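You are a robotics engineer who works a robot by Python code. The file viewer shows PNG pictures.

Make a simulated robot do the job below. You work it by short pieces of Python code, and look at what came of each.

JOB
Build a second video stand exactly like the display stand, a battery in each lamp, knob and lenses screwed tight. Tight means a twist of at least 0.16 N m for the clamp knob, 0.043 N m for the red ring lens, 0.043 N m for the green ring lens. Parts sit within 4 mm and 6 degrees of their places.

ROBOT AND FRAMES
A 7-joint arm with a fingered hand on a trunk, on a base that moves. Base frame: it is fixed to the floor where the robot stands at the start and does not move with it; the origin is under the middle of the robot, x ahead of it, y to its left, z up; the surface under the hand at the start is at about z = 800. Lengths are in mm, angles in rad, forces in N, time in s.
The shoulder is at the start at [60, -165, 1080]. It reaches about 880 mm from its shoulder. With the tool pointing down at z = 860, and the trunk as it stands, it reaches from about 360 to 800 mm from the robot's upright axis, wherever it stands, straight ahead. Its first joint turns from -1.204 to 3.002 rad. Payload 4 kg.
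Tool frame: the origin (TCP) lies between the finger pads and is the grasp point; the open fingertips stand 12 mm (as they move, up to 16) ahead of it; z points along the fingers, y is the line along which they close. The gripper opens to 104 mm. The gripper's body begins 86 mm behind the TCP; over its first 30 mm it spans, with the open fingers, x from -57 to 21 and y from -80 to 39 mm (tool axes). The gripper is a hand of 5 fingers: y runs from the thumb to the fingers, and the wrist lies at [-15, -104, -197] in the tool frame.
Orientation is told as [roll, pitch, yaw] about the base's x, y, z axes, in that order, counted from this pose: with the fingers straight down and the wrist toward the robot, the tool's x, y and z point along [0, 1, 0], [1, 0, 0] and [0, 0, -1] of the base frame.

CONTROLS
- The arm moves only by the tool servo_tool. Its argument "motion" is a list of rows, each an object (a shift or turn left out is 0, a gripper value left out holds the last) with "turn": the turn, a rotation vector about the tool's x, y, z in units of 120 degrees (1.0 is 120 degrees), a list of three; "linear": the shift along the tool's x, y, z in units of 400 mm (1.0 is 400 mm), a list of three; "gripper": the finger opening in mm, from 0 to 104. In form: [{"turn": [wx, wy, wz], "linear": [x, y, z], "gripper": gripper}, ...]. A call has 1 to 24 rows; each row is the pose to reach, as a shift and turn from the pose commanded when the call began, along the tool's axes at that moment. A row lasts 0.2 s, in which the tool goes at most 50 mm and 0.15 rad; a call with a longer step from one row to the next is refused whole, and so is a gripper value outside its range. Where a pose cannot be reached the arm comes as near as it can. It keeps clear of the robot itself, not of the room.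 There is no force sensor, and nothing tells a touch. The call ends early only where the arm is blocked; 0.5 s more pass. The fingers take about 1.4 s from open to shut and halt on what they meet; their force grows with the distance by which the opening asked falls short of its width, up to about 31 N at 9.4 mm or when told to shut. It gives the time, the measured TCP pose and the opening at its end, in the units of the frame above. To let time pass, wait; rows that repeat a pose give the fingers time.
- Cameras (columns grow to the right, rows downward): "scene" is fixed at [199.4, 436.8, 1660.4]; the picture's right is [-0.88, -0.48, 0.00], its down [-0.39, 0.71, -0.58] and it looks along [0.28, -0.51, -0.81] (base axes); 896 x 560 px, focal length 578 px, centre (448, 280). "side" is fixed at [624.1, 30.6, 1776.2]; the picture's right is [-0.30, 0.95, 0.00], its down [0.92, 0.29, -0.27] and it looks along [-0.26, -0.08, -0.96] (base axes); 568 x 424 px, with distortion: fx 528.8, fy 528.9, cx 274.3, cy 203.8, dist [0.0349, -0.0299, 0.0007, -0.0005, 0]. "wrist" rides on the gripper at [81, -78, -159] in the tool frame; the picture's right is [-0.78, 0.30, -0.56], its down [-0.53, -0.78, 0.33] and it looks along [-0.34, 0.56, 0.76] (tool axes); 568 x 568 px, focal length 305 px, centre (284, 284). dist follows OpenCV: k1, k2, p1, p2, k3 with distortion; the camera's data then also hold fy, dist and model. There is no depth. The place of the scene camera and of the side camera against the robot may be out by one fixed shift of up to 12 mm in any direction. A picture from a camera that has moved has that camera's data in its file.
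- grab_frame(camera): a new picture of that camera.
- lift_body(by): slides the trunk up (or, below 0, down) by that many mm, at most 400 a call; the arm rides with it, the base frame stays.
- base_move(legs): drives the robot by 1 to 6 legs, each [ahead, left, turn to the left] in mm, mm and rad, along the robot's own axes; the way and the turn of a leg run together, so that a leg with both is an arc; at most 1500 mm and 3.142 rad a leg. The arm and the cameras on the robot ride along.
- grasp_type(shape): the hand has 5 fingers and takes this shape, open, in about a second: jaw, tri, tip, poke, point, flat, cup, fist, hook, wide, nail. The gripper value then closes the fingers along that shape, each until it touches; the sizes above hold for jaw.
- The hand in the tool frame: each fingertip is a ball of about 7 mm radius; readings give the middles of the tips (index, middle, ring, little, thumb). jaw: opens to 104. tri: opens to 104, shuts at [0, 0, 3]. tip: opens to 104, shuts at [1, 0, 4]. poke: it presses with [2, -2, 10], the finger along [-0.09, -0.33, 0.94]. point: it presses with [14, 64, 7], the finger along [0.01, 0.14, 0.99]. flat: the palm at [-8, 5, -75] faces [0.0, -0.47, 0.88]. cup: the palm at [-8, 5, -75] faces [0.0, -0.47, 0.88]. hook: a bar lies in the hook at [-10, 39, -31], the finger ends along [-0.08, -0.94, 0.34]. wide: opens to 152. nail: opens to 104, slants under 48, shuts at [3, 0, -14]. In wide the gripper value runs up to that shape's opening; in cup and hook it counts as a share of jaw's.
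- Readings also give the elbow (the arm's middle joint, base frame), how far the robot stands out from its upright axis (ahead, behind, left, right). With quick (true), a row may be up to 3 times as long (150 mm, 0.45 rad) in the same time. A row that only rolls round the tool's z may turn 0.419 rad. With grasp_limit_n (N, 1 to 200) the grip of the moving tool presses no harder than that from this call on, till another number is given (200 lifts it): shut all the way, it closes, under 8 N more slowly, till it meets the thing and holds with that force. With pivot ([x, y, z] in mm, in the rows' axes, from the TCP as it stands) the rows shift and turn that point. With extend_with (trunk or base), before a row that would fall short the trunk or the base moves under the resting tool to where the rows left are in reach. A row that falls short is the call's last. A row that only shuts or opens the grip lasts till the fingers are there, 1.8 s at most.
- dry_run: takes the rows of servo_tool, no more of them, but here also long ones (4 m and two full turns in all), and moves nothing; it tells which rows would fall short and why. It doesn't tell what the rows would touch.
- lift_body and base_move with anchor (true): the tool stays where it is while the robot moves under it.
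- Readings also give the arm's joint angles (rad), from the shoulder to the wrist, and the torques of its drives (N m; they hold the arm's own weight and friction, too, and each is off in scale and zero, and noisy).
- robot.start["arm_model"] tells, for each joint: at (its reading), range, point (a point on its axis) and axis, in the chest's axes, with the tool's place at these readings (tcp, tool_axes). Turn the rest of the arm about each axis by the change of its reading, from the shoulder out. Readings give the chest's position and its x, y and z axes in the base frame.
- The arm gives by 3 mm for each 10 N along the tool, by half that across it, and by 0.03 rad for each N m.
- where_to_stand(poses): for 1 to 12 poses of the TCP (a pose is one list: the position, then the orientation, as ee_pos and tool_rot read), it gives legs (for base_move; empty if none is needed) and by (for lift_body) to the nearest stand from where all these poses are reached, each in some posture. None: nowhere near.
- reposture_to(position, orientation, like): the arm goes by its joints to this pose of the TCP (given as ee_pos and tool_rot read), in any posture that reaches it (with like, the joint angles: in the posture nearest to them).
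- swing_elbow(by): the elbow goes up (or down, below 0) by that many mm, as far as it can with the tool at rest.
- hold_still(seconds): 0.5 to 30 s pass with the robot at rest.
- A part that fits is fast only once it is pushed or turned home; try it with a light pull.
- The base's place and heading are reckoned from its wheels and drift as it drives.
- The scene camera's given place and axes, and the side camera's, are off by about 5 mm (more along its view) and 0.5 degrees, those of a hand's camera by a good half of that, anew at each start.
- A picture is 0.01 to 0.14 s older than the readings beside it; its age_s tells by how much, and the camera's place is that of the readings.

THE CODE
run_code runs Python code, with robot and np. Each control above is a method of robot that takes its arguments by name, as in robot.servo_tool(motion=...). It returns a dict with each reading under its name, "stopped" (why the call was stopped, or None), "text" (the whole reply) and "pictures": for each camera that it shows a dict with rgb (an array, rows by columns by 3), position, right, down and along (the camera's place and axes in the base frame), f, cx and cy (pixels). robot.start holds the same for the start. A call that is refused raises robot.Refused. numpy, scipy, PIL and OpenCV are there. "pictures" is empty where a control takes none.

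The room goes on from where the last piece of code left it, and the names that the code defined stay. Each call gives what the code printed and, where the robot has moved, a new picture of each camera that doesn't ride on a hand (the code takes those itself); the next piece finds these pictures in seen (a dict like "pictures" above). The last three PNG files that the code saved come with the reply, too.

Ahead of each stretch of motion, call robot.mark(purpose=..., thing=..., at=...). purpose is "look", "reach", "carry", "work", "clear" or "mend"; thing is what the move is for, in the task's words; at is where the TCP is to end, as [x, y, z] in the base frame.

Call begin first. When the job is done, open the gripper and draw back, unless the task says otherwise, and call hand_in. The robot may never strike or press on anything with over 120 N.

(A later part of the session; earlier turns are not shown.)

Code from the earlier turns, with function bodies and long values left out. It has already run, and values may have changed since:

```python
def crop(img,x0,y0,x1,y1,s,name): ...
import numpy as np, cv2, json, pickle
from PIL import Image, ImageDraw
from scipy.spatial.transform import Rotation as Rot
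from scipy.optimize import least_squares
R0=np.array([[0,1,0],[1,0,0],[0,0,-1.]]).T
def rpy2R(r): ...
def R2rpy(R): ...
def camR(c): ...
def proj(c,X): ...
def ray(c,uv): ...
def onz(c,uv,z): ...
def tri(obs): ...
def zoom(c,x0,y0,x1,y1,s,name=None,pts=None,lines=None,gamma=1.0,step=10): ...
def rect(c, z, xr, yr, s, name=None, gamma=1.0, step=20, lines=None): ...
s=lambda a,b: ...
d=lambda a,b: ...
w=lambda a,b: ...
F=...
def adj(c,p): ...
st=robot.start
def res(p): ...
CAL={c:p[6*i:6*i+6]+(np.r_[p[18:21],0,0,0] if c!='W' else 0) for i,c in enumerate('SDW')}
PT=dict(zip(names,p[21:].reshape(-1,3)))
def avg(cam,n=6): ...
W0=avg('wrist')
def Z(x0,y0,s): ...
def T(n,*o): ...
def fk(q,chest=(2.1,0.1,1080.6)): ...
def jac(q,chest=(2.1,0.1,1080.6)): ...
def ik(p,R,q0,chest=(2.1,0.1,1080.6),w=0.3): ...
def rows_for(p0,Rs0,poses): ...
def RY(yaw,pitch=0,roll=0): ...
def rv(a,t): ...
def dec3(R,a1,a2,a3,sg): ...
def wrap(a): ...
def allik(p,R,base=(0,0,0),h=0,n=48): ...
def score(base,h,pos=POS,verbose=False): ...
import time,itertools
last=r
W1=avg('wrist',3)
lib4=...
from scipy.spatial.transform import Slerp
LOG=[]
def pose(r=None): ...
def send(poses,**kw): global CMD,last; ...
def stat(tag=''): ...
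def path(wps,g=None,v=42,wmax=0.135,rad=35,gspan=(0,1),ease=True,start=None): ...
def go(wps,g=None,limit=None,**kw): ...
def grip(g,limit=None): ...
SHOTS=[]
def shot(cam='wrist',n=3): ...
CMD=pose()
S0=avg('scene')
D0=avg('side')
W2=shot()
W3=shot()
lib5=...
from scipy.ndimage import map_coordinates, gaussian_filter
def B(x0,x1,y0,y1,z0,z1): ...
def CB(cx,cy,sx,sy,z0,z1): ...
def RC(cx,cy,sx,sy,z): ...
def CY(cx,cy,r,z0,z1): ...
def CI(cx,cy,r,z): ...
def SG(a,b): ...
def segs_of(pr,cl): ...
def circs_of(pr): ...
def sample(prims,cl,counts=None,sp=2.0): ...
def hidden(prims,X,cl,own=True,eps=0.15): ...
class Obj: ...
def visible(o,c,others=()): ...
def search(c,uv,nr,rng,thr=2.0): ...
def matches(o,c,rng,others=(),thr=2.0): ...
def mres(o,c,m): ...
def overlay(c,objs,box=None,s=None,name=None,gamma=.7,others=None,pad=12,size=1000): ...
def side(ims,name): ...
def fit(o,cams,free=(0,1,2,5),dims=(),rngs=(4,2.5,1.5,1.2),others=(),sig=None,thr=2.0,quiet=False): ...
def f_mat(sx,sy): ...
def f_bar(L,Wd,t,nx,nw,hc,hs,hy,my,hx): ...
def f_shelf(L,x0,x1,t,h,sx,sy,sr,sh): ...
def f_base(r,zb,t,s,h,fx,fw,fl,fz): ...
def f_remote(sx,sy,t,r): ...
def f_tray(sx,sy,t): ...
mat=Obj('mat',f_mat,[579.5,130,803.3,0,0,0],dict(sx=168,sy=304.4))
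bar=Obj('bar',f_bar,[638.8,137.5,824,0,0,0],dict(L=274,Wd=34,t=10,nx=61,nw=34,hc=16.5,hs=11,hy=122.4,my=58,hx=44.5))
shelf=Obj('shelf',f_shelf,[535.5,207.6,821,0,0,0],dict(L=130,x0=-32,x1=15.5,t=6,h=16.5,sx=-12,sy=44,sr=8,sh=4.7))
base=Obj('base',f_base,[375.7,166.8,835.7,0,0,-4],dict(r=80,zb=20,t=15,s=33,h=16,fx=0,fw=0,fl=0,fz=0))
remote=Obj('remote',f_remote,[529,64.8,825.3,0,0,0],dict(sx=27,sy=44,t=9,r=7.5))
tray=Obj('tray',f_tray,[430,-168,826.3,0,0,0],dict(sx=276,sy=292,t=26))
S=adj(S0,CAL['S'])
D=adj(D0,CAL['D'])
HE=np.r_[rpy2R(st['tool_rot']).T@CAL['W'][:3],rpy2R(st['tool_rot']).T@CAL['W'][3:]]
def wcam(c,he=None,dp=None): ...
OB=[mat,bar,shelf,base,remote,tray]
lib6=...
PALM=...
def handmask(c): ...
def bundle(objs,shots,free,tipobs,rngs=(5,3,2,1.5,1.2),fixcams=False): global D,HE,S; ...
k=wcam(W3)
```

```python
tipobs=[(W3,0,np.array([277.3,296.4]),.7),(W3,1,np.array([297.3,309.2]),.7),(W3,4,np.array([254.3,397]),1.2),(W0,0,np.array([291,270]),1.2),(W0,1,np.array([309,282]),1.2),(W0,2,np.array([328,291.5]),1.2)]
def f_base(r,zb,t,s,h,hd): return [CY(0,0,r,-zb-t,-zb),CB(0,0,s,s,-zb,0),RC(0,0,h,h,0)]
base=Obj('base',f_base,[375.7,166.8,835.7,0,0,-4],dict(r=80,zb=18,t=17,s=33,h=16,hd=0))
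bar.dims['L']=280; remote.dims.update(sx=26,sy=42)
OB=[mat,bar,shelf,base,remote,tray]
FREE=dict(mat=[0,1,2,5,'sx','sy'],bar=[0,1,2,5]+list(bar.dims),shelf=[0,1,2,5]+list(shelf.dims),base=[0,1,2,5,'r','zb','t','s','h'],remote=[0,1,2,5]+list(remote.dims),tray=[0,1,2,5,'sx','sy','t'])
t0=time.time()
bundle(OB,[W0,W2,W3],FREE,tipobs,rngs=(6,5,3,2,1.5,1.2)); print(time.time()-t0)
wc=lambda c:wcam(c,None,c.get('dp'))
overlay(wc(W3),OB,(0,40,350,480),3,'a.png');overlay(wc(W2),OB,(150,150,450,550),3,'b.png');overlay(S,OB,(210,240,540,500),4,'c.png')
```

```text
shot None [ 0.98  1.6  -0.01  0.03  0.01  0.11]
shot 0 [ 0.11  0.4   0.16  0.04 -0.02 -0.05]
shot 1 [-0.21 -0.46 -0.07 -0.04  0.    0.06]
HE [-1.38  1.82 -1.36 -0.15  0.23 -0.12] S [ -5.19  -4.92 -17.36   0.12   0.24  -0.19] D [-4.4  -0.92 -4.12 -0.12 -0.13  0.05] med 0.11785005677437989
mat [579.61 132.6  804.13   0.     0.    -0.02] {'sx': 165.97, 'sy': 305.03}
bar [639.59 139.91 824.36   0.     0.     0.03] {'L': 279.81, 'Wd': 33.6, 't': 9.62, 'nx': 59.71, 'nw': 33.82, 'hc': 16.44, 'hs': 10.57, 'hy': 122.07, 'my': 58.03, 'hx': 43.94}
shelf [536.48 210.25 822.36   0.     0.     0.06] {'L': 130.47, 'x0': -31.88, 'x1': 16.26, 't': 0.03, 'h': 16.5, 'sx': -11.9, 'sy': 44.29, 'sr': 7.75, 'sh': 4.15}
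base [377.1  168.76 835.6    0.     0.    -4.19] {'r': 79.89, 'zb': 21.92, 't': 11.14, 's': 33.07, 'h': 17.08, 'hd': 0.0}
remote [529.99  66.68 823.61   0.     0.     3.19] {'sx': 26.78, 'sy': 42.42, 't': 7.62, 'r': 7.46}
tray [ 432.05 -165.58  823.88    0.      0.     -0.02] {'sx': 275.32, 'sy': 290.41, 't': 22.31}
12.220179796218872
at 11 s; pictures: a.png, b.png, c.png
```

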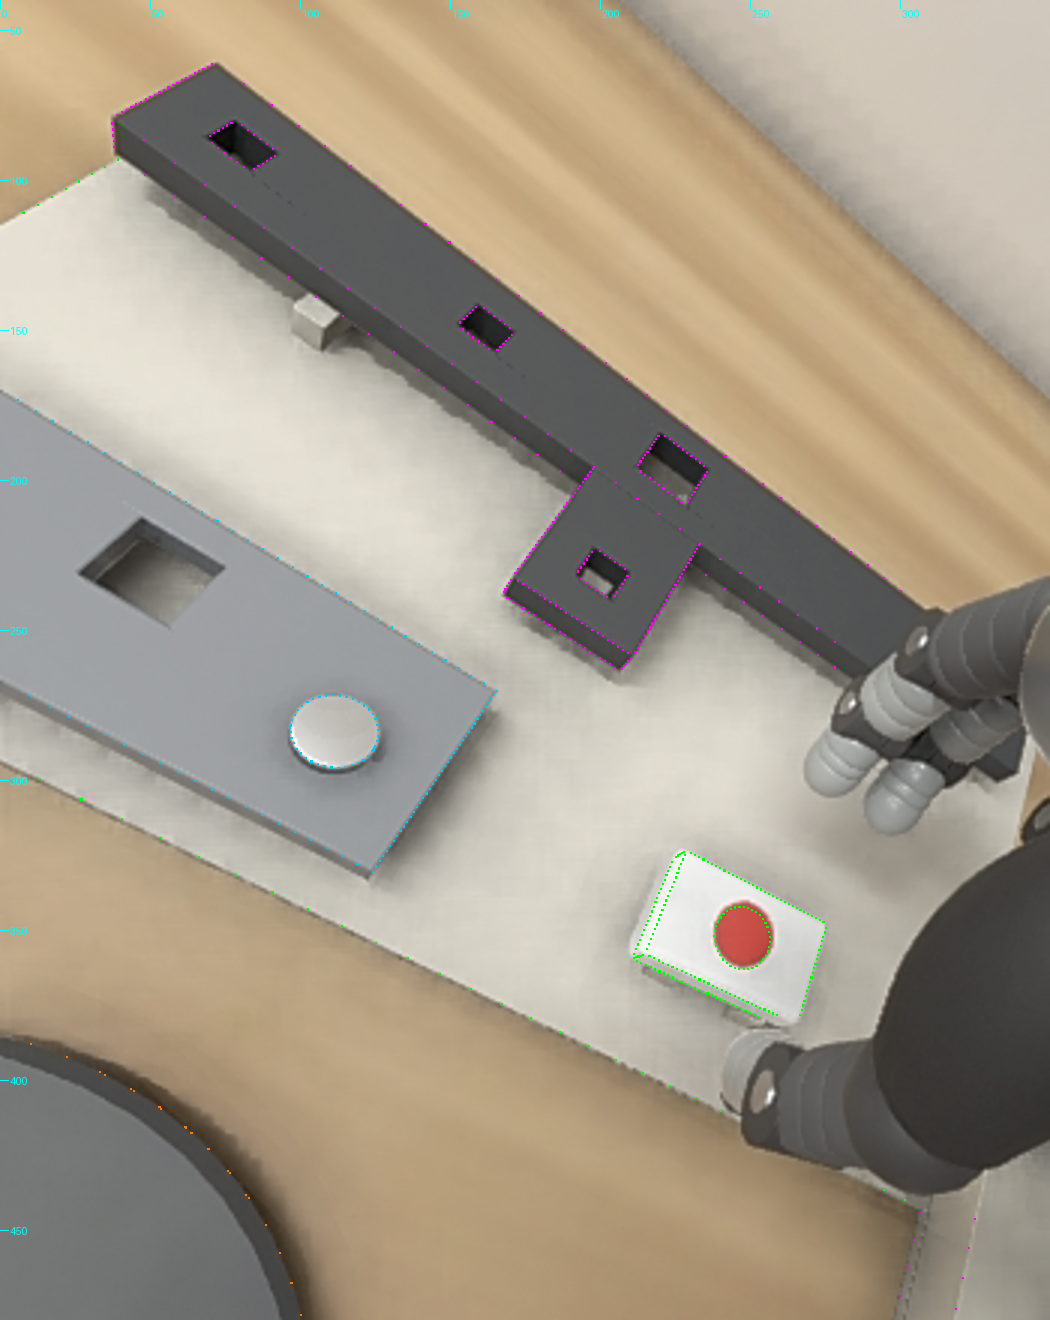

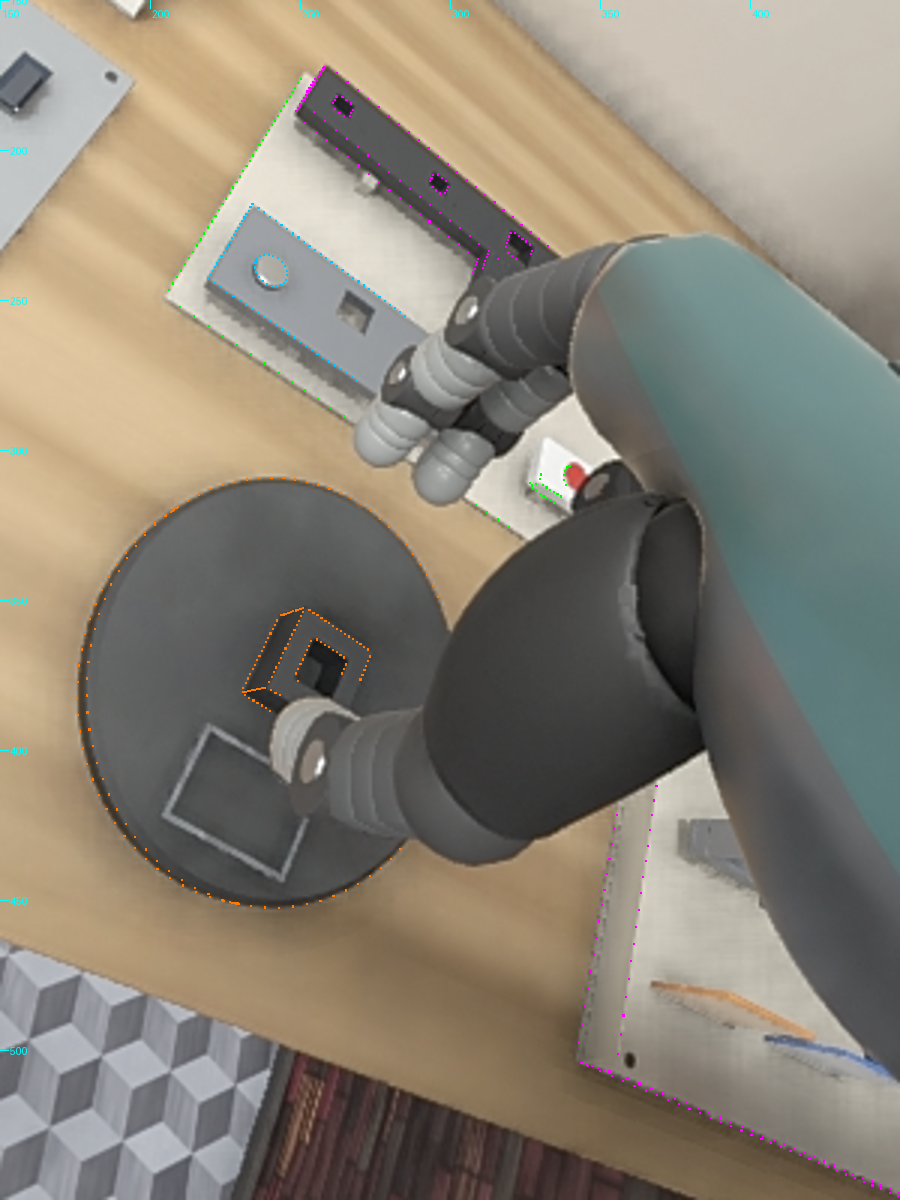

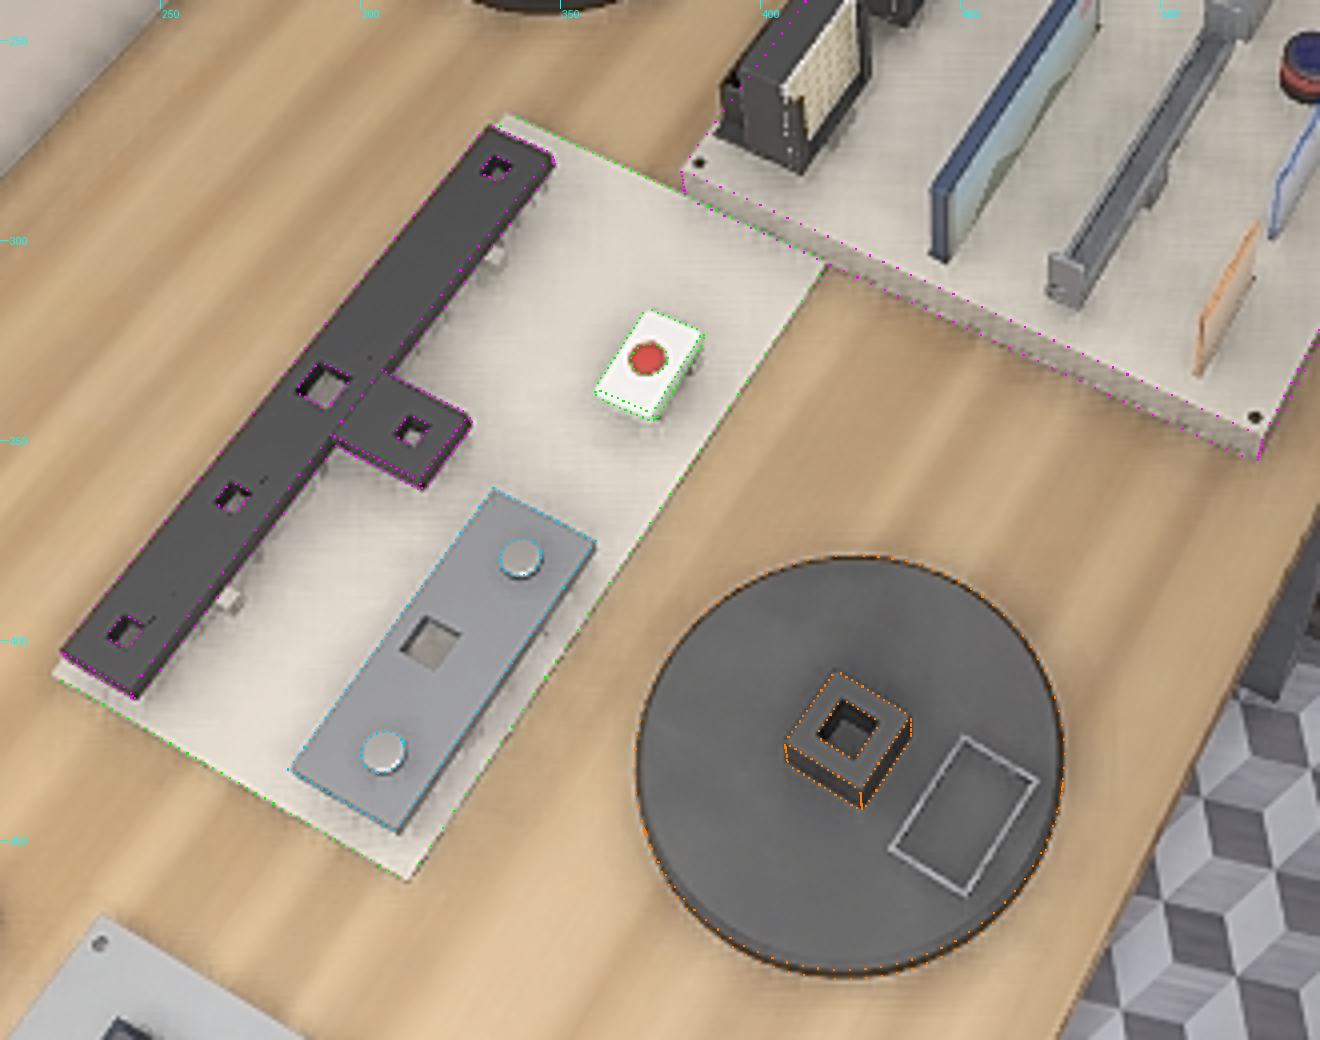

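```python
shelf.dims['t']=6; shelf.pose[2]=821; FREE['shelf']=[0,1,2,5,'L','x0','x1','h','sx','sy','sr','sh']
bundle(OB,[W0,W2,W3],FREE,tipobs,rngs=(2.5,1.5,1.2))
fr=[T(k,(S,np.array(F[k]['S'])),(D,np.array(F[k]['D'])),(wc(W0),np.array(F[k]['W']))) for k in ('fr_pm','fr_mm','fr_mp','fr_pp')]
FR=np.mean(fr,0); print(FR)
dot=T('dot',(S,np.array(F['dot']['S'])),(D,np.array(F['dot']['D'])),(wc(W3),Z(195,310,11)(582,456)))
print([onz(wc(W3),Z(195,310,11)(*u),823.5) for u in [(352,138),(888,410),(778,795),(190,515)]])
def err():
    p_,R=pose(); return p_-CMD[0],R@CMD[1].T
def to(p_,R=None,via=(),**kw):
    # aim so that the MEASURED pose lands on p_, using the present standing error
    e,eR=err(); R=pose()[1] if R is None else R
    return go([(np.array(a)-e,eR.T@b) for a,b in list(via)+[(p_,R)]],**kw)
```

```text
shot None [ 1.15  1.58 -0.13  0.03  0.    0.12]
shot 0 [ 0.17  0.44  0.11  0.04 -0.03 -0.03]
shot 1 [-0.07 -0.04 -0.03 -0.04  0.01  0.05]
HE [-1.43  1.86 -1.2  -0.16  0.24 -0.14] S [ -4.91  -5.65 -17.48   0.17   0.25  -0.15] D [-4.74 -0.65 -5.06 -0.11 -0.16  0.09] med 0.13108032474494383
mat [579.66 133.01 804.2    0.     0.     0.02] {'sx': 165.71, 'sy': 304.75}
bar [639.6  140.36 824.5    0.     0.     0.05] {'L': 279.51, 'Wd': 33.57, 't': 9.6, 'nx': 59.64, 'nw': 33.79, 'hc': 16.43, 'hs': 10.56, 'hy': 121.94, 'my': 57.97, 'hx': 43.88}
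shelf [536.69 210.39 822.43   0.     0.     0.07] {'L': 129.9, 'x0': -32.23, 'x1': 16.12, 't': 6.0, 'h': 16.73, 'sx': -12.09, 'sy': 44.12, 'sr': 7.72, 'sh': 4.42}
base [377.32 168.96 835.64   0.     0.    -4.2 ] {'r': 79.87, 'zb': 22.13, 't': 10.6, 's': 33.05, 'h': 17.07, 'hd': 0.0}
remote [530.23  67.15 823.54   0.     0.     3.27] {'sx': 26.79, 'sy': 42.45, 't': 7.52, 'r': 7.48}
tray [ 432.45 -165.11  823.62    0.      0.      0.01] {'sx': 275.12, 'sy': 290.05, 't': 22.23}
fr_pm [341.37 146.15 821.43] 0.2
fr_mm [309.88 148.32 821.45] 0.4
fr_mp [313.42 198.2  821.3 ] 0.2
fr_pp [344.67 195.95 821.61] 0.5
[327.34 172.15 821.45]
dot [530.44  67.82 825.77] 0.2
[array([542.39,  90.6 , 823.5 ]), array([545.3 ,  46.89, 823.5 ]), array([517.62,  45.11, 823.5 ]), array([515.55,  89.57, 823.5 ])]
at 11 s; pictures: none, as the robot has not moved
```

```python
robot.mark(purpose='reach',thing='remote',at=[530.5,67.8,825])
to([530.6,67.8,824.7],RY(3),g=42,v=20)
grip(0,limit=12)
W4=handmask(shot()); print(last['joint torques'])
zoom(wc(W4),200,260,360,430,6,'a.png',pts=list(W4['tips']@W4['tool'][1].T+W4['tool'][0]))
```

```text
t 11.5 pos [530.7  66.4 824.8] rpy [0.   0.23 2.69] | meas-cmd [0.7 0.5 1.2] [-0.07  0.23 -0.14] | open 42.6 elbow [211.0, -121.0, 1196.8]
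grip t 12.8 pos [529.7  65.8 825.1] rpy [0.   0.23 2.69] | meas-cmd [-0.3 -0.1  1.5] [-0.07  0.23 -0.14] | open 22.7 elbow [211.0, -121.0, 1196.8]
   tips [[8.7, 17.5, 4.5], [-8.0, 18.1, 4.8], [-25.6, -7.4, -57.1], [-35.9, -8.2, -63.0], [-0.1, -21.9, 3.0]]
[16.09, -1.06, 7.31, -1.4, -0.44, 0.17, 0.17]
at 13 s; pictures: scene, side, a.png
```

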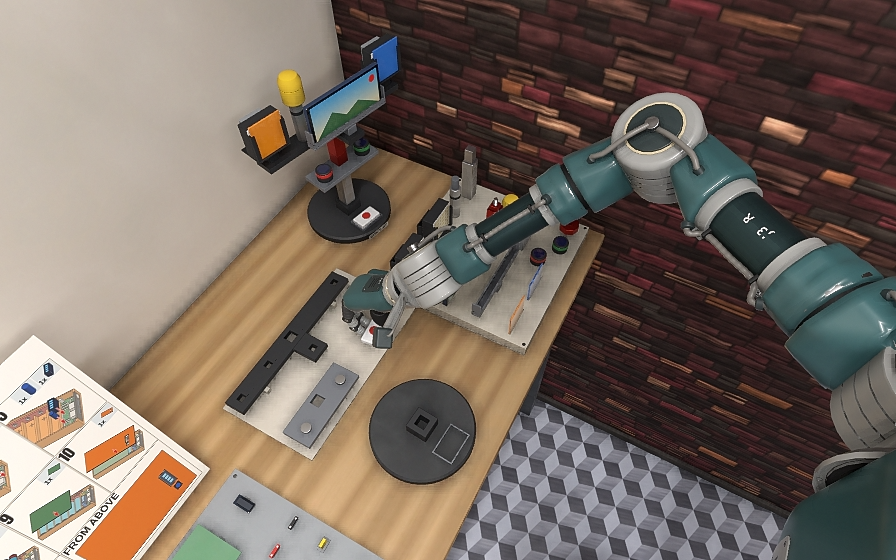

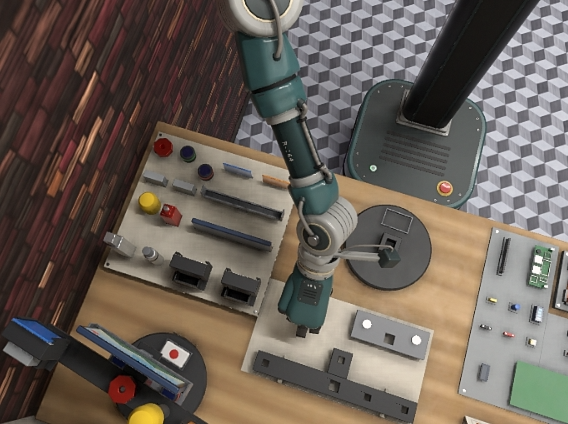

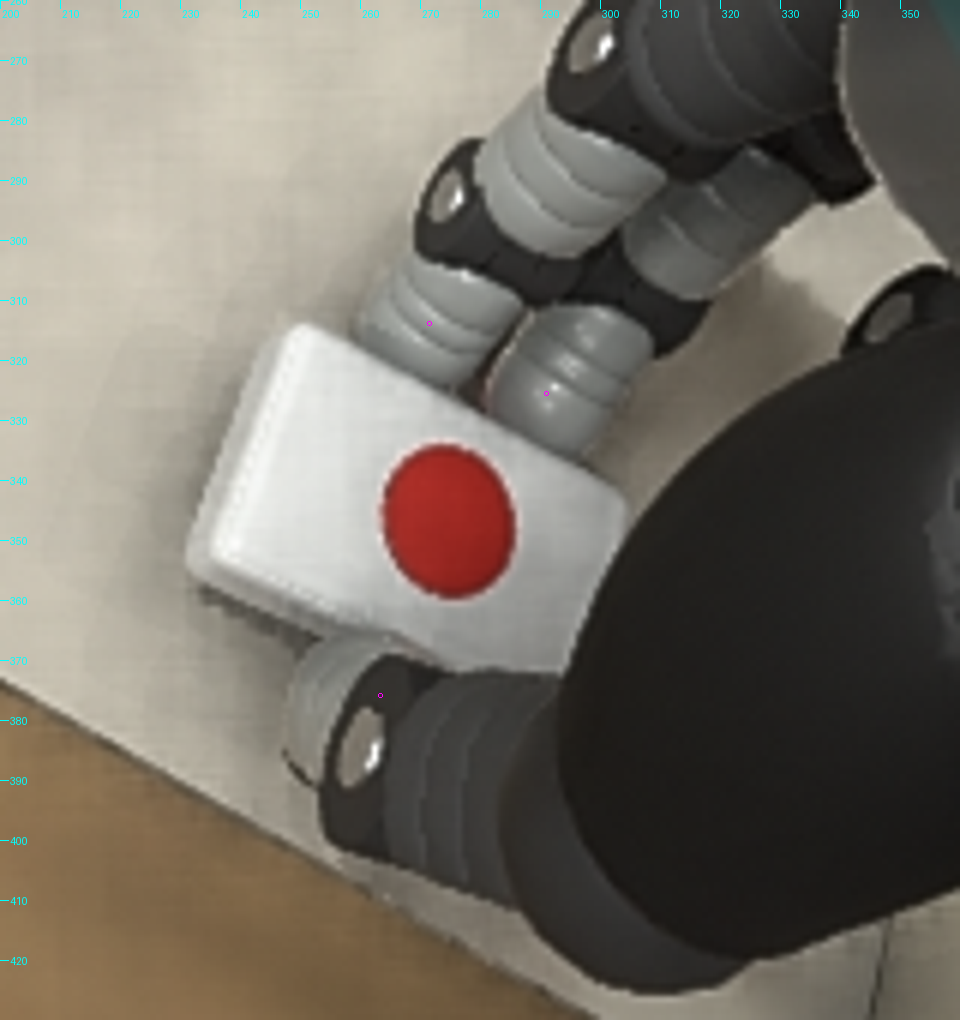

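```python
def hold(o,c):  # remember pose of o in the tool frame of shot c
    p_,R=c['tool']; dp=c.get('dp',np.zeros(6)); p_=p_+dp[:3]; R=Rot.from_rotvec(dp[3:]).as_matrix()@R
    Ro,t=o.Rt(); o.inhand=(R.T@Ro,R.T@(t-p_)); print('in hand',o.name,o.inhand[1],np.degrees(Rot.from_matrix(R0@o.inhand[0]).as_euler('xyz')))
def ride(o,c=None):
    if c is None: p_,R=pose()
    else:
        p_,R=c['tool']; dp=c.get('dp',np.zeros(6)); p_=p_+dp[:3]; R=Rot.from_rotvec(dp[3:]).as_matrix()@R
    o.set(R@o.inhand[0],p_+R@o.inhand[1])
def tcp_for(o,pos,yaw,R=None):
    Ro=Rot.from_euler('z',yaw,degrees=True).as_matrix(); R=Ro@o.inhand[0].T if R is None else R
    return np.array(pos)-R@o.inhand[1],R
remote.pose[:3]=[530.3,67.8,824.6]
fit(remote,[wc(W4)],free=(0,1,5),dims=('sx','sy'))
hold(remote,W4)
YAW=-4.15
pt,Rt=tcp_for(remote,[FR[0],FR[1],828],YAW); print(pt)
robot.mark(purpose='carry',thing='remote',at=[float(v) for v in pt])
go([([530,66,868],CMD[1]),(pt+[0,0,45],Rt),(pt+[0,0,14],Rt)])
W5=handmask(shot()); S5=adj(shot('scene'),CAL['S']); D5=adj(shot('side'),CAL['D'])
ride(remote)
overlay(wc(W5),[remote,base],(150,230,400,480),4,'a.png'); overlay(S5,[remote,base],(380,380,520,500),8,'b.png')
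```

```text
remote [529.39  68.15 824.6    0.     0.     4.47] {'sx': 27.24, 'sy': 43.3, 't': 7.52, 'r': 7.48} sd [0.16 0.18 0.64 0.39 0.4 ] [('wr', 105, 0.17)]
in hand remote [ 2.36 -0.2   0.5 ] [-0.01 -0.23  1.77]
[327.29 169.78 828.5 ]
 t 15.0 pos [326.8 169.7 844. ] rpy [-0.4   0.34 -6.07] | meas-cmd [-0.49 -0.08  1.5 ] [-0.39  0.16 -0.15] | open 21.3 elbow [211.0, -120.4, 1181.8]
at 15 s; pictures: scene, side, a.png, b.png
```

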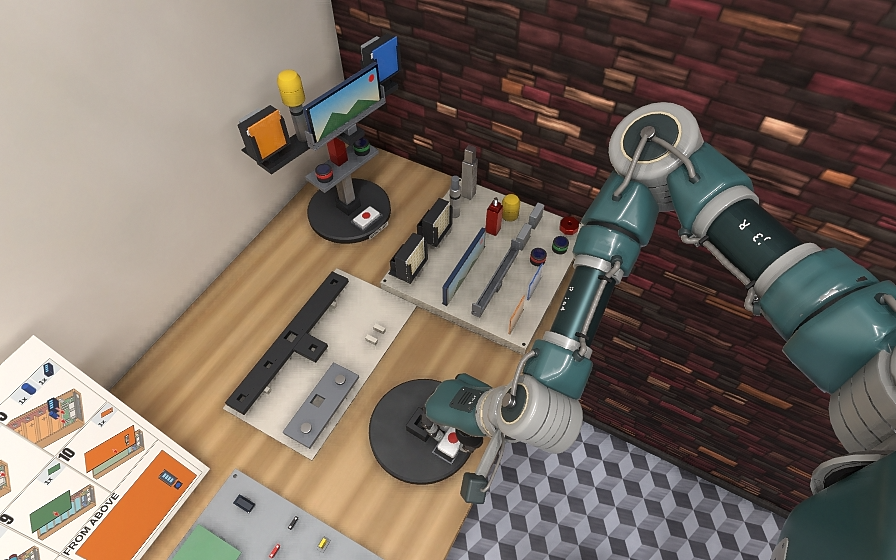

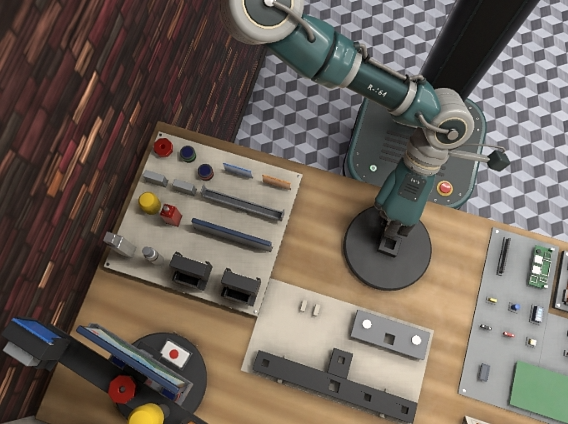

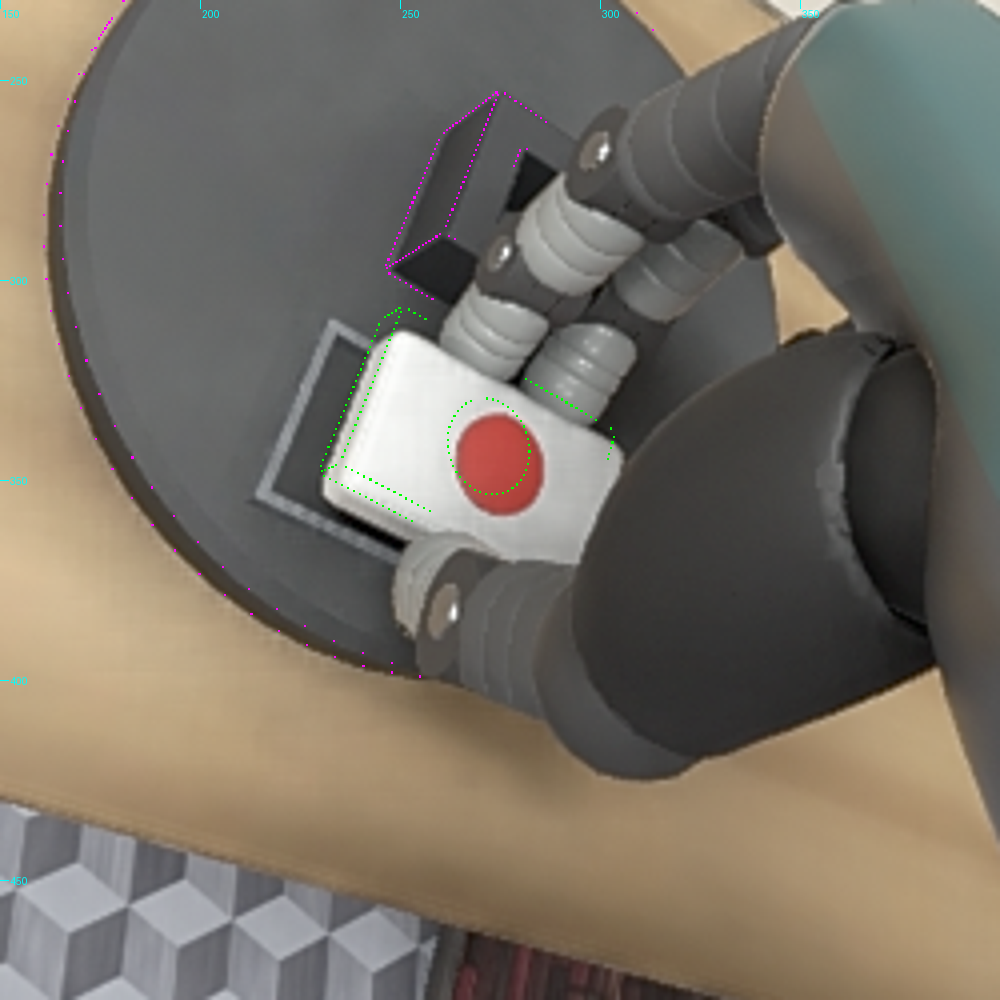

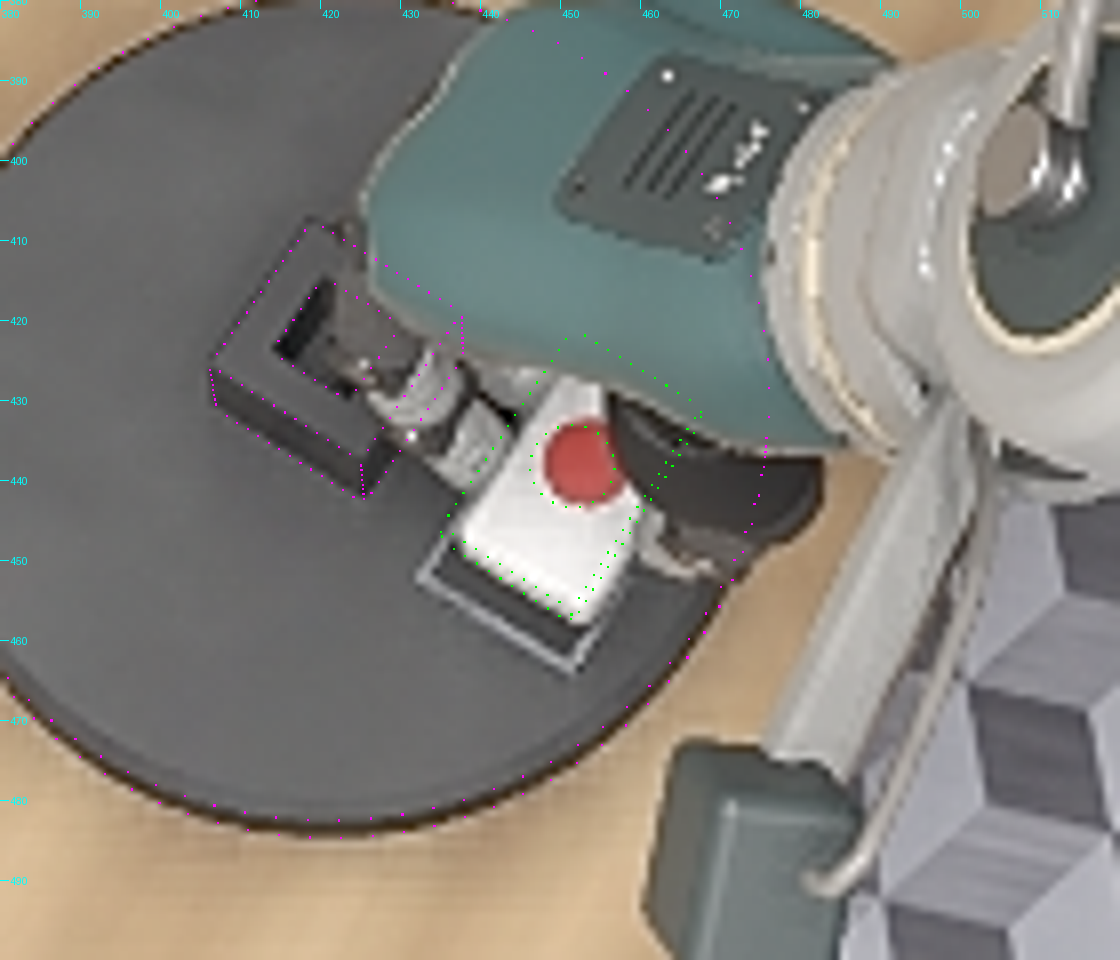

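```python
def refine(c,objs,rngs=(3,2,1.5,1.2),others=None,sig=(.7,.7,.7,.4,.4,.4),quiet=False):
    # small correction of the tool pose of a wrist shot from known still things
    U=np.array([1,1,1,.004,.004,.004]); x=c.get('dp',np.zeros(6))/U
    for rng in rngs:
        k=wcam(c,None,x*U); ms=[(o,matches(o,k,rng,others or objs)) for o in objs]; ms=[a for a in ms if a[1]]
        f=lambda x:np.r_[np.concatenate([mres(o,wcam(c,None,x*U),m)/.35 for o,m in ms]),3*x/np.array(sig)]
        x=least_squares(f,x,loss='cauchy',f_scale=max(1,rng*.8)).x
    c['dp']=x*U
    if not quiet: print('dp',c['dp']*[1,1,1,57.3,57.3,57.3],[(o.name,len(m['idx'])) for o,m in ms])
    return wc(c)
k=wc(W5); z5=Z(150,230,4); z6=Z(380,380,8)
dot=T('dot',(k,z5(500,464)),(S5,z6(586,462)))
print('tool',pose()[0], 'dot in tool',pose()[1].T@(dot-pose()[0]))
print('W4',onz(wc(W4),Z(200,260,6)(449,521),825.8))
for n,u,u2 in [('fr_pp',(336,326),(422,577)),('fr_mp',(261,493),(572,668))]: print(n,PT[n],onz(k,z5(*u),821.45),onz(S5,z6(*u2),821.45))
remote.pose[:3]=dot-[0,0,.6]; remote.dims.update(sx=26,sy=44,t=9)
fit(remote,[k,S5],free=(0,1,2,3,4,5),dims=('sx','sy'),rngs=(2,1.5,1.2))
overlay(k,[remote],(200,290,330,400),8,'a.png')
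```

```text
dot [324.67 170.31 844.8 ] 0.5
tool [326.8 169.7 844. ] dot in tool [ 0.38 -2.19 -0.79]
W4 [525.79  66.6  825.8 ]
fr_pp [344.67 195.95 821.61] [344.07 194.59 821.45] [344.63 195.77 821.45]
fr_mp [313.42 198.2  821.3 ] [313.02 197.26 821.45] [313.18 197.33 821.45]
remote [323.72 170.58 845.95  -4.72  -3.22  -3.05] {'sx': 24.09, 'sy': 46.07, 't': 9.0, 'r': 7.48} sd [0.41 0.59 1.07 0.81 1.78 0.65 0.39 0.49] [('wr', 151, 0.24), ('sc', 69, 0.4)]
at 15 s; pictures: a.png
```

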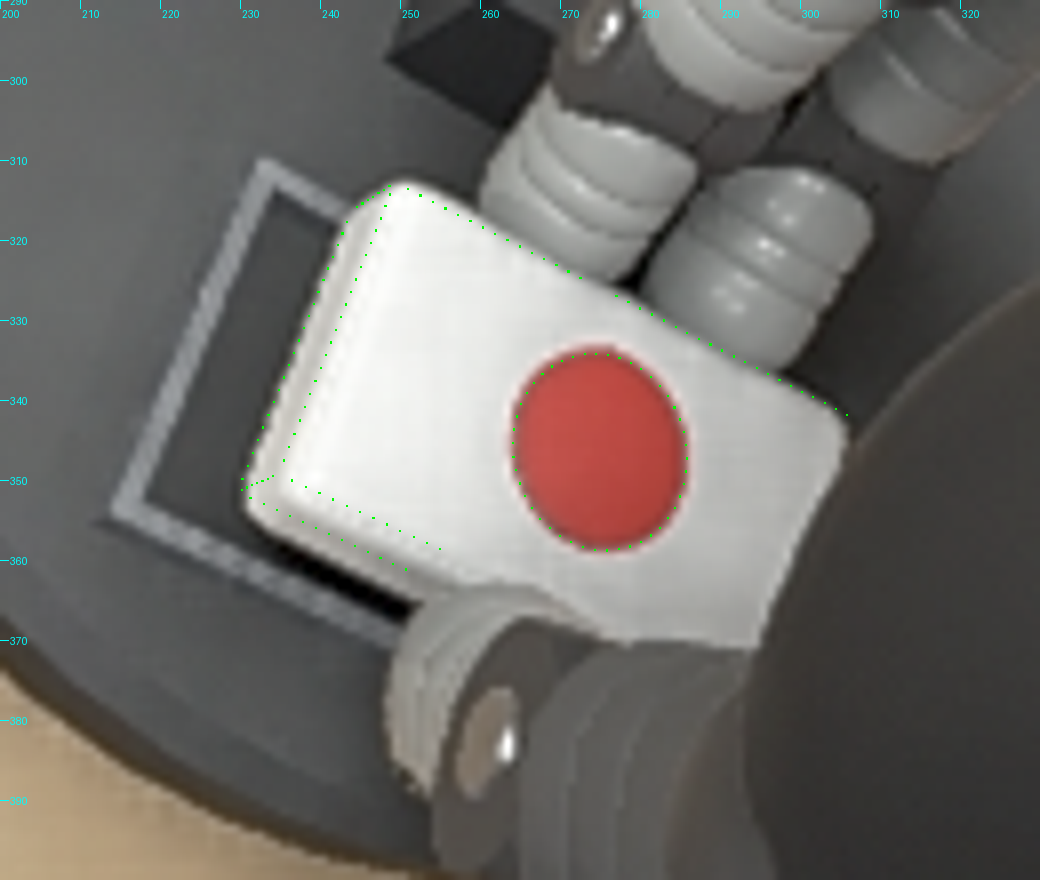

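```python
for c in (W0,W1,W2,W3,W4,W5):
    p_,R=c['tool']; print(R.T@(c['position']-p_),(camR(c)@R).round(4).ravel())
print([l[1:3] for l in LOG])
print(onz(wc(W4),np.array([274.8,346.8]),825.8), onz(k,np.array([275,346]),844.7))
print(robot.grab_frame(camera='wrist')['text'])
```

```text
[  80.24  -78.84 -160.66] [-0.78  0.3  -0.56 -0.53 -0.78  0.33 -0.34  0.56  0.76]
[  79.01  -78.69 -158.61] [-0.77  0.3  -0.56 -0.54 -0.78  0.33 -0.33  0.56  0.76]
[  81.28  -80.33 -159.44] [-0.77  0.3  -0.56 -0.54 -0.78  0.33 -0.34  0.56  0.76]
[  80.38  -78.26 -159.58] [-0.78  0.29 -0.56 -0.53 -0.78  0.33 -0.33  0.56  0.76]
[  80.15  -78.65 -158.39] [-0.78  0.3  -0.56 -0.53 -0.78  0.33 -0.33  0.56  0.76]
[  79.54  -78.42 -159.49] [-0.78  0.3  -0.56 -0.54 -0.78  0.33 -0.33  0.56  0.76]
[([351.7, 231.7, 983.9], [-0.001, 0.003, 0.003]), ([529.6, 66.9, 863.1], [-0.001, 0.0, 0.003]), ([530.7, 66.4, 824.8], [0.0, 0.004, 0.047]), ([529.7, 65.8, 825.1], [0.0, 0.004, 0.047]), ([326.8, 169.7, 844.0], [-0.007, 0.006, -0.106])]
[525.8   66.63 825.8 ] [324.48 169.96 844.7 ]
taken
at 15 s; pictures: none, as the robot has not moved
```

```python
allW=[W0,W1,W2,W3,W4,W5]
MT=np.mean([c['tool'][1].T@(c['position']-c['tool'][0]) for c in allW],0)
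MR=Rot.from_matrix(np.array([camR(c)@c['tool'][1] for c in allW])).mean().as_matrix()   # rows: cam axes in the tool frame
print(MT,[np.degrees(Rot.from_matrix(MR.T@camR(c)@c['tool'][1]).as_rotvec()) for c in allW])
def fixshot(c):
    p_,R=c['tool']; R2=camR(c).T@MR; Rm=Rot.from_matrix(np.array([R,R2])).mean().as_matrix()
    pm=.5*(p_+c['position']-Rm@MT); c['tool']=(pm,Rm); c['position']=pm+Rm@MT; c['right'],c['down'],c['along']=MR@Rm.T; c['dp']=np.zeros(6); return c
for c in allW: fixshot(c)
def wshot(): 
    c=shot('wrist'); c['cmd']=CMD; return handmask(fixshot(c))
def sshot(): return adj(shot('scene'),CAL['S'])
def dshot(): return adj(shot('side'),CAL['D'])
def true_tool(c):
    return c['tool'][0]+c['dp'][:3],Rot.from_rotvec(c['dp'][3:]).as_matrix()@c['tool'][1]
def f_base(r,zb,t,s,h,zc): return [CY(0,0,r,-zb-t,-zb),CB(0,0,s,s,-zc,0),RC(0,0,h,h,0)]
base.f=f_base; base.dims.pop('hd'); base.dims['zc']=18; FREE['base']=[0,1,2,5,'r','zb','t','s','h','zc']
for c in (W2,W3,W5): c['sig']=[.45,.45,.45,.3,.3,.3]
W4['see']=['mat','bar','shelf','base','tray']; W5['see']=W4['see']
remote.pose[:]=[530.3,67.8,824.6,0,0,3]
OB=[mat,bar,shelf,base,tray]
tipobs+= []
bundle(OB,[W0,W2,W3,W4,W5],FREE,tipobs,rngs=(3,2,1.5,1.2))
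k=wc(W5)
fr=[T(n,(S,np.array(F[n]['S'])),(D,np.array(F[n]['D'])),(wc(W0),np.array(F[n]['W']))) for n in ('fr_pm','fr_mm','fr_mp','fr_pp')]
FR=np.mean(fr,0); print(FR)
for n,u in [('fr_pp',(336,326)),('fr_mp',(261,493))]: print(n,PT[n],onz(k,z5(*u),FR[2]))
S5=adj(SHOTS[-2],CAL['S'])
dot=T('dot',(k,z5(500,464)),(S5,z6(586,462))); tt=true_tool(W5); print(tt[0],tt[1].T@(dot-tt[0]),CMD[0])
z7=Z(200,290,8); a=onz(k,z7(410,182),dot[2]-1.5); b=onz(k,z7(835,417),dot[2]-1.5); print(a,b,np.degrees(np.arctan2(-(a-b)[0],(a-b)[1])))
overlay(k,[base],(130,170,400,440),4,'a.png')
```

```text
[  80.1   -78.87 -159.36] [array([ 0.04,  0.06, -0.04]), array([-0.01,  0.13,  0.1 ]), array([-0.03,  0.15, -0.03]), array([ 0.02, -0.13, -0.09]), array([-0.02, -0.12, -0.05]), array([-0.01, -0.09,  0.11])]
shot None [ 1.26  0.84 -0.1   0.02  0.02  0.11]
shot 0 [-0.43 -0.08 -0.11 -0.01  0.06 -0.04]
shot 1 [-0.14 -0.48 -0.33 -0.02  0.02  0.01]
shot 2 [ 0.34  0.54 -0.06 -0.   -0.01  0.  ]
shot 3 [ 0.39  0.42  0.47  0.03 -0.1   0.04]
HE [-0.86  2.09 -1.75 -0.22  0.26 -0.05] S [ -4.34  -5.46 -17.68   0.16   0.24  -0.23] D [-4.06 -1.09 -5.06 -0.1  -0.12  0.03] med 0.12733497507982217
mat [579.71 132.58 804.72   0.     0.    -0.06] {'sx': 165.71, 'sy': 304.71}
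bar [639.7  139.89 824.87   0.     0.     0.  ] {'L': 279.39, 'Wd': 33.61, 't': 9.7, 'nx': 59.65, 'nw': 33.84, 'hc': 16.3, 'hs': 10.45, 'hy': 121.93, 'my': 57.97, 'hx': 43.9}
shelf [536.86 209.98 822.85   0.     0.    -0.01] {'L': 129.8, 'x0': -32.22, 'x1': 16.12, 't': 6.0, 'h': 16.68, 'sx': -12.02, 'sy': 44.04, 'sr': 7.79, 'sh': 4.32}
base [377.51 168.95 836.63   0.     0.    -4.06] {'r': 79.81, 'zb': 22.73, 't': 10.3, 's': 33.4, 'h': 16.99, 'zc': 19.94}
tray [ 432.24 -165.29  823.83    0.      0.     -0.07] {'sx': 275.01, 'sy': 289.91, 't': 22.35}
fr_pm [341.56 146.11 821.89] 0.2
fr_mm [310.09 148.33 821.93] 0.4
fr_mp [313.69 198.16 821.83] 0.2
fr_pp [344.92 195.87 822.11] 0.5
[327.57 172.12 821.94]
fr_pp [344.92 195.87 822.11] [344.92 195.22 821.94]
fr_mp [313.69 198.16 821.83] [313.73 197.99 821.94]
dot [325.14 170.56 845.24] 0.0
[327.43 169.92 844.5 ] [ 0.4  -2.34 -0.73] [327.29 169.78 842.5 ]
[339.16 191.71 843.74] [336.99 148.56 843.74] -2.8774353374851644
at 15 s; pictures: a.png
```

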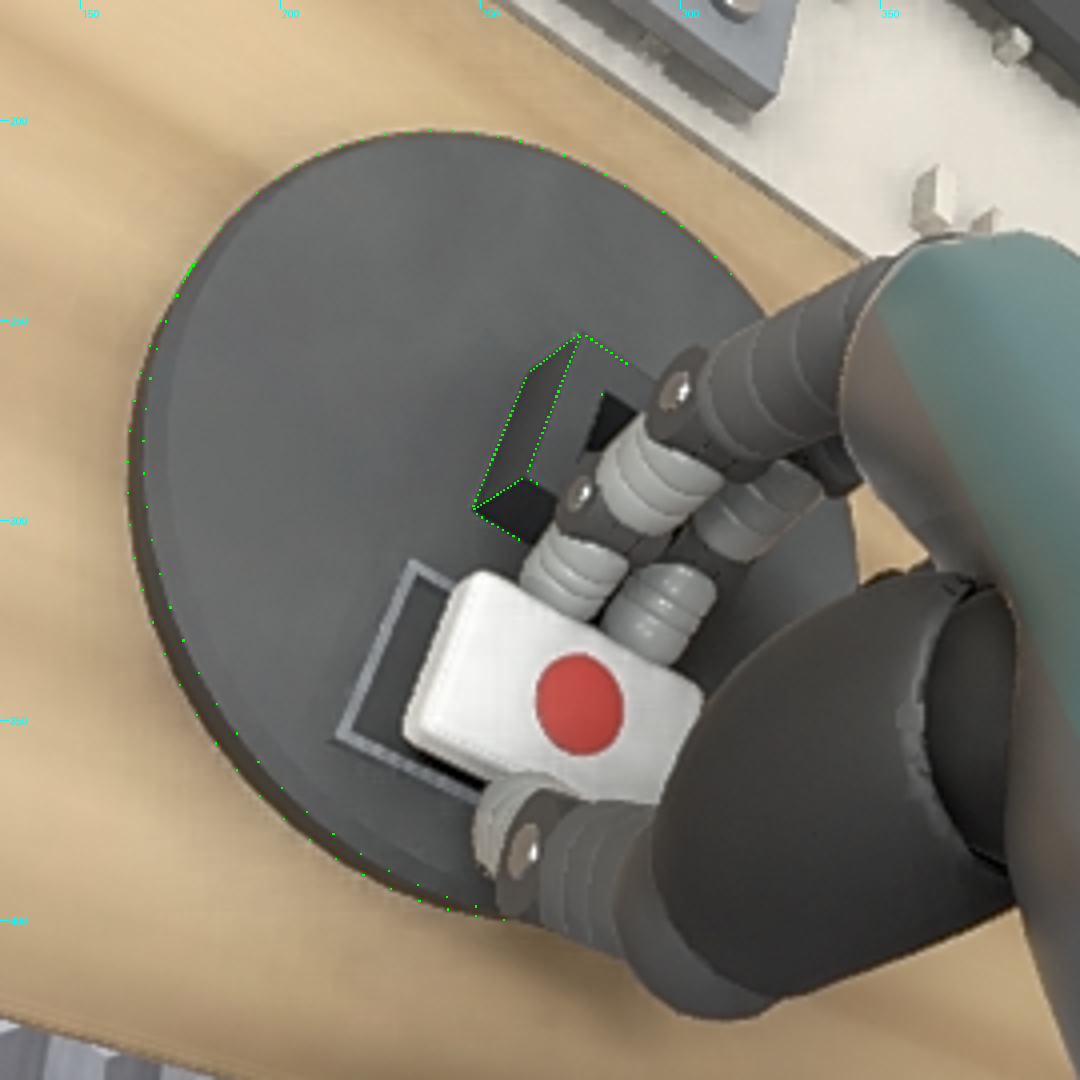

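```python
def Rz(d): return Rot.from_euler('z',d,degrees=True).as_matrix()
def rel(*ds,yaw=0,**kw):
    R=Rz(yaw)@CMD[1]; return go([(CMD[0]+np.array(d,float),R) for d in ds],**kw)
robot.mark(purpose='carry',thing='remote',at=[330,171.5,832])
rel([2.45,1.55,-6],[2.45,1.55,-12.8],yaw=-1.1,v=8)
c=wshot(); k=refine(c,[base,mat,shelf]); print(true_tool(c)[0], last['joint torques'])
remote.inhand=None
tt=true_tool(c); print('dot',tt[0]+tt[1]@np.array([.4,-2.34,-.73]))
zoom(k,200,270,340,410,7,'a.png',gamma=.7,pts=[tt[0]+tt[1]@np.array([.4,-2.34,-.73])]+fr)
```

```text
t 15.9 pos [330.8 170.2 837.7] rpy [-0.29 -0.63 -7.1 ] | meas-cmd [ 1.06 -1.13  8.  ] [-0.39 -0.82 -0.08] | open 21.3 elbow [215.2, -114.1, 1178.2]
dp [-0.43  0.98  0.03  0.1   0.23  0.01] [('base', 186), ('mat', 124), ('shelf', 293)]
[330.91 170.91 836.92] [8.34, -1.7, 3.36, -0.68, 0.14, 0.35, 0.16]
dot [328.63 171.59 837.64]
at 16 s; pictures: scene, side, a.png
```

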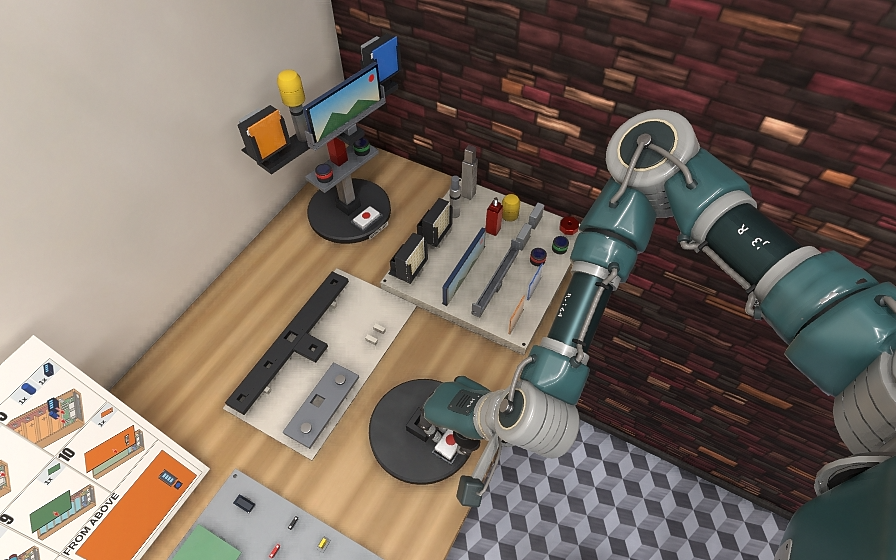

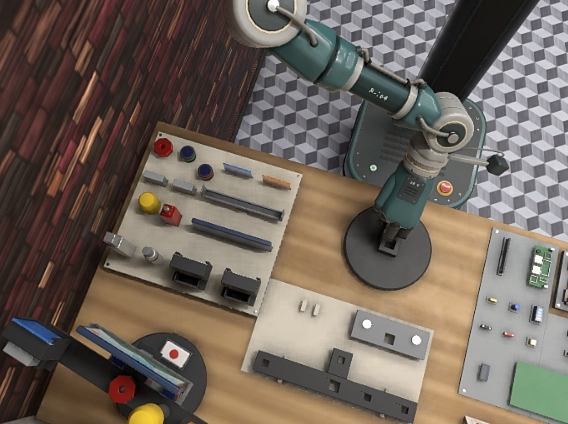

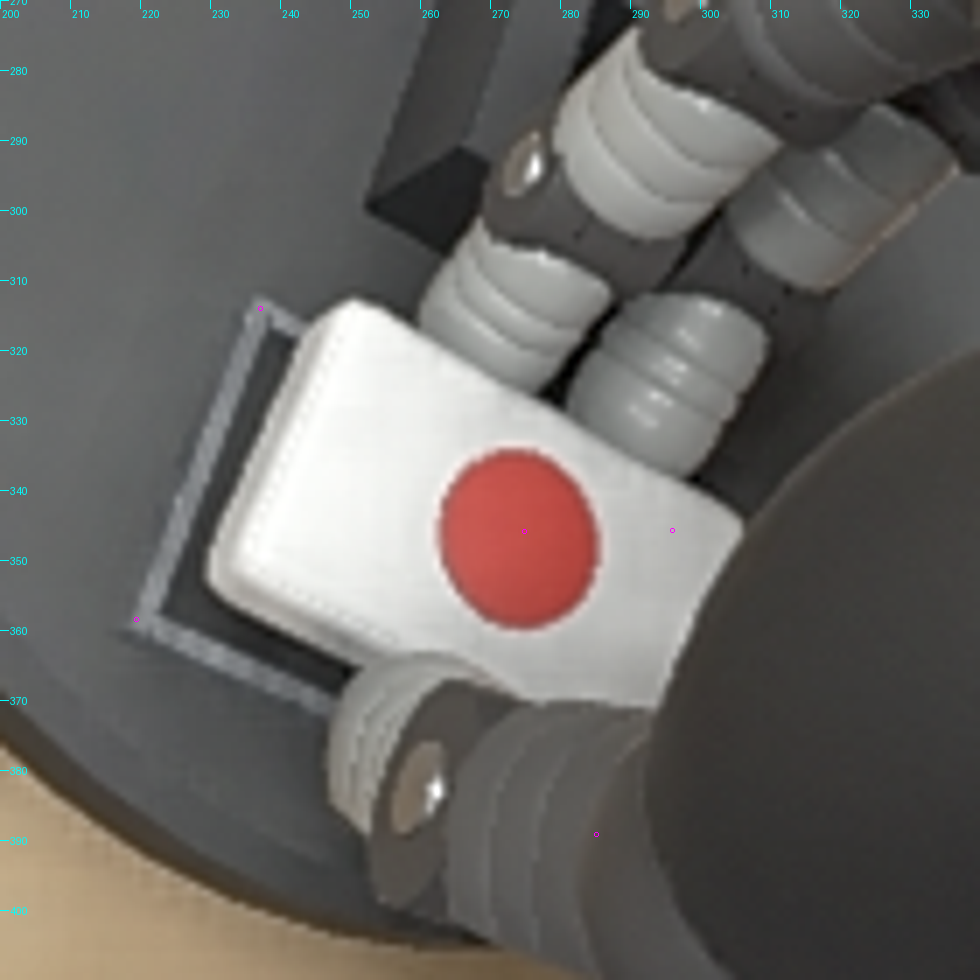

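```python
rel([-1,0.3,4],[-2.2,0.5,2],[-2.2,0.5,1],v=4)
c=wshot(); k=refine(c,[base,mat,shelf]); print(true_tool(c)[0], last['joint torques'])
tt=true_tool(c); print('dot',tt[0]+tt[1]@np.array([.4,-2.34,-.73]))
zoom(k,200,270,340,410,7,'a.png',gamma=.7,pts=[tt[0]+tt[1]@np.array([.4,-2.34,-.73])]+fr)
```

```text
t 16.6 pos [329.7 171.1 836.4] rpy [-0.23 -0.86 -7.22] | meas-cmd [ 2.16 -0.73  5.7 ] [-0.36 -1.05 -0.2 ] | open 20.8 elbow [214.4, -114.5, 1179.0]
dp [ 0.82 -0.16  0.26  0.06  0.3   0.05] [('base', 183), ('mat', 126), ('shelf', 294)]
[330.4  171.13 837.15] [6.98, -2.7, 3.11, 0.44, 0.68, 0.96, 0.17]
dot [328.12 171.82 837.86]
at 17 s; pictures: scene, side, a.png
```

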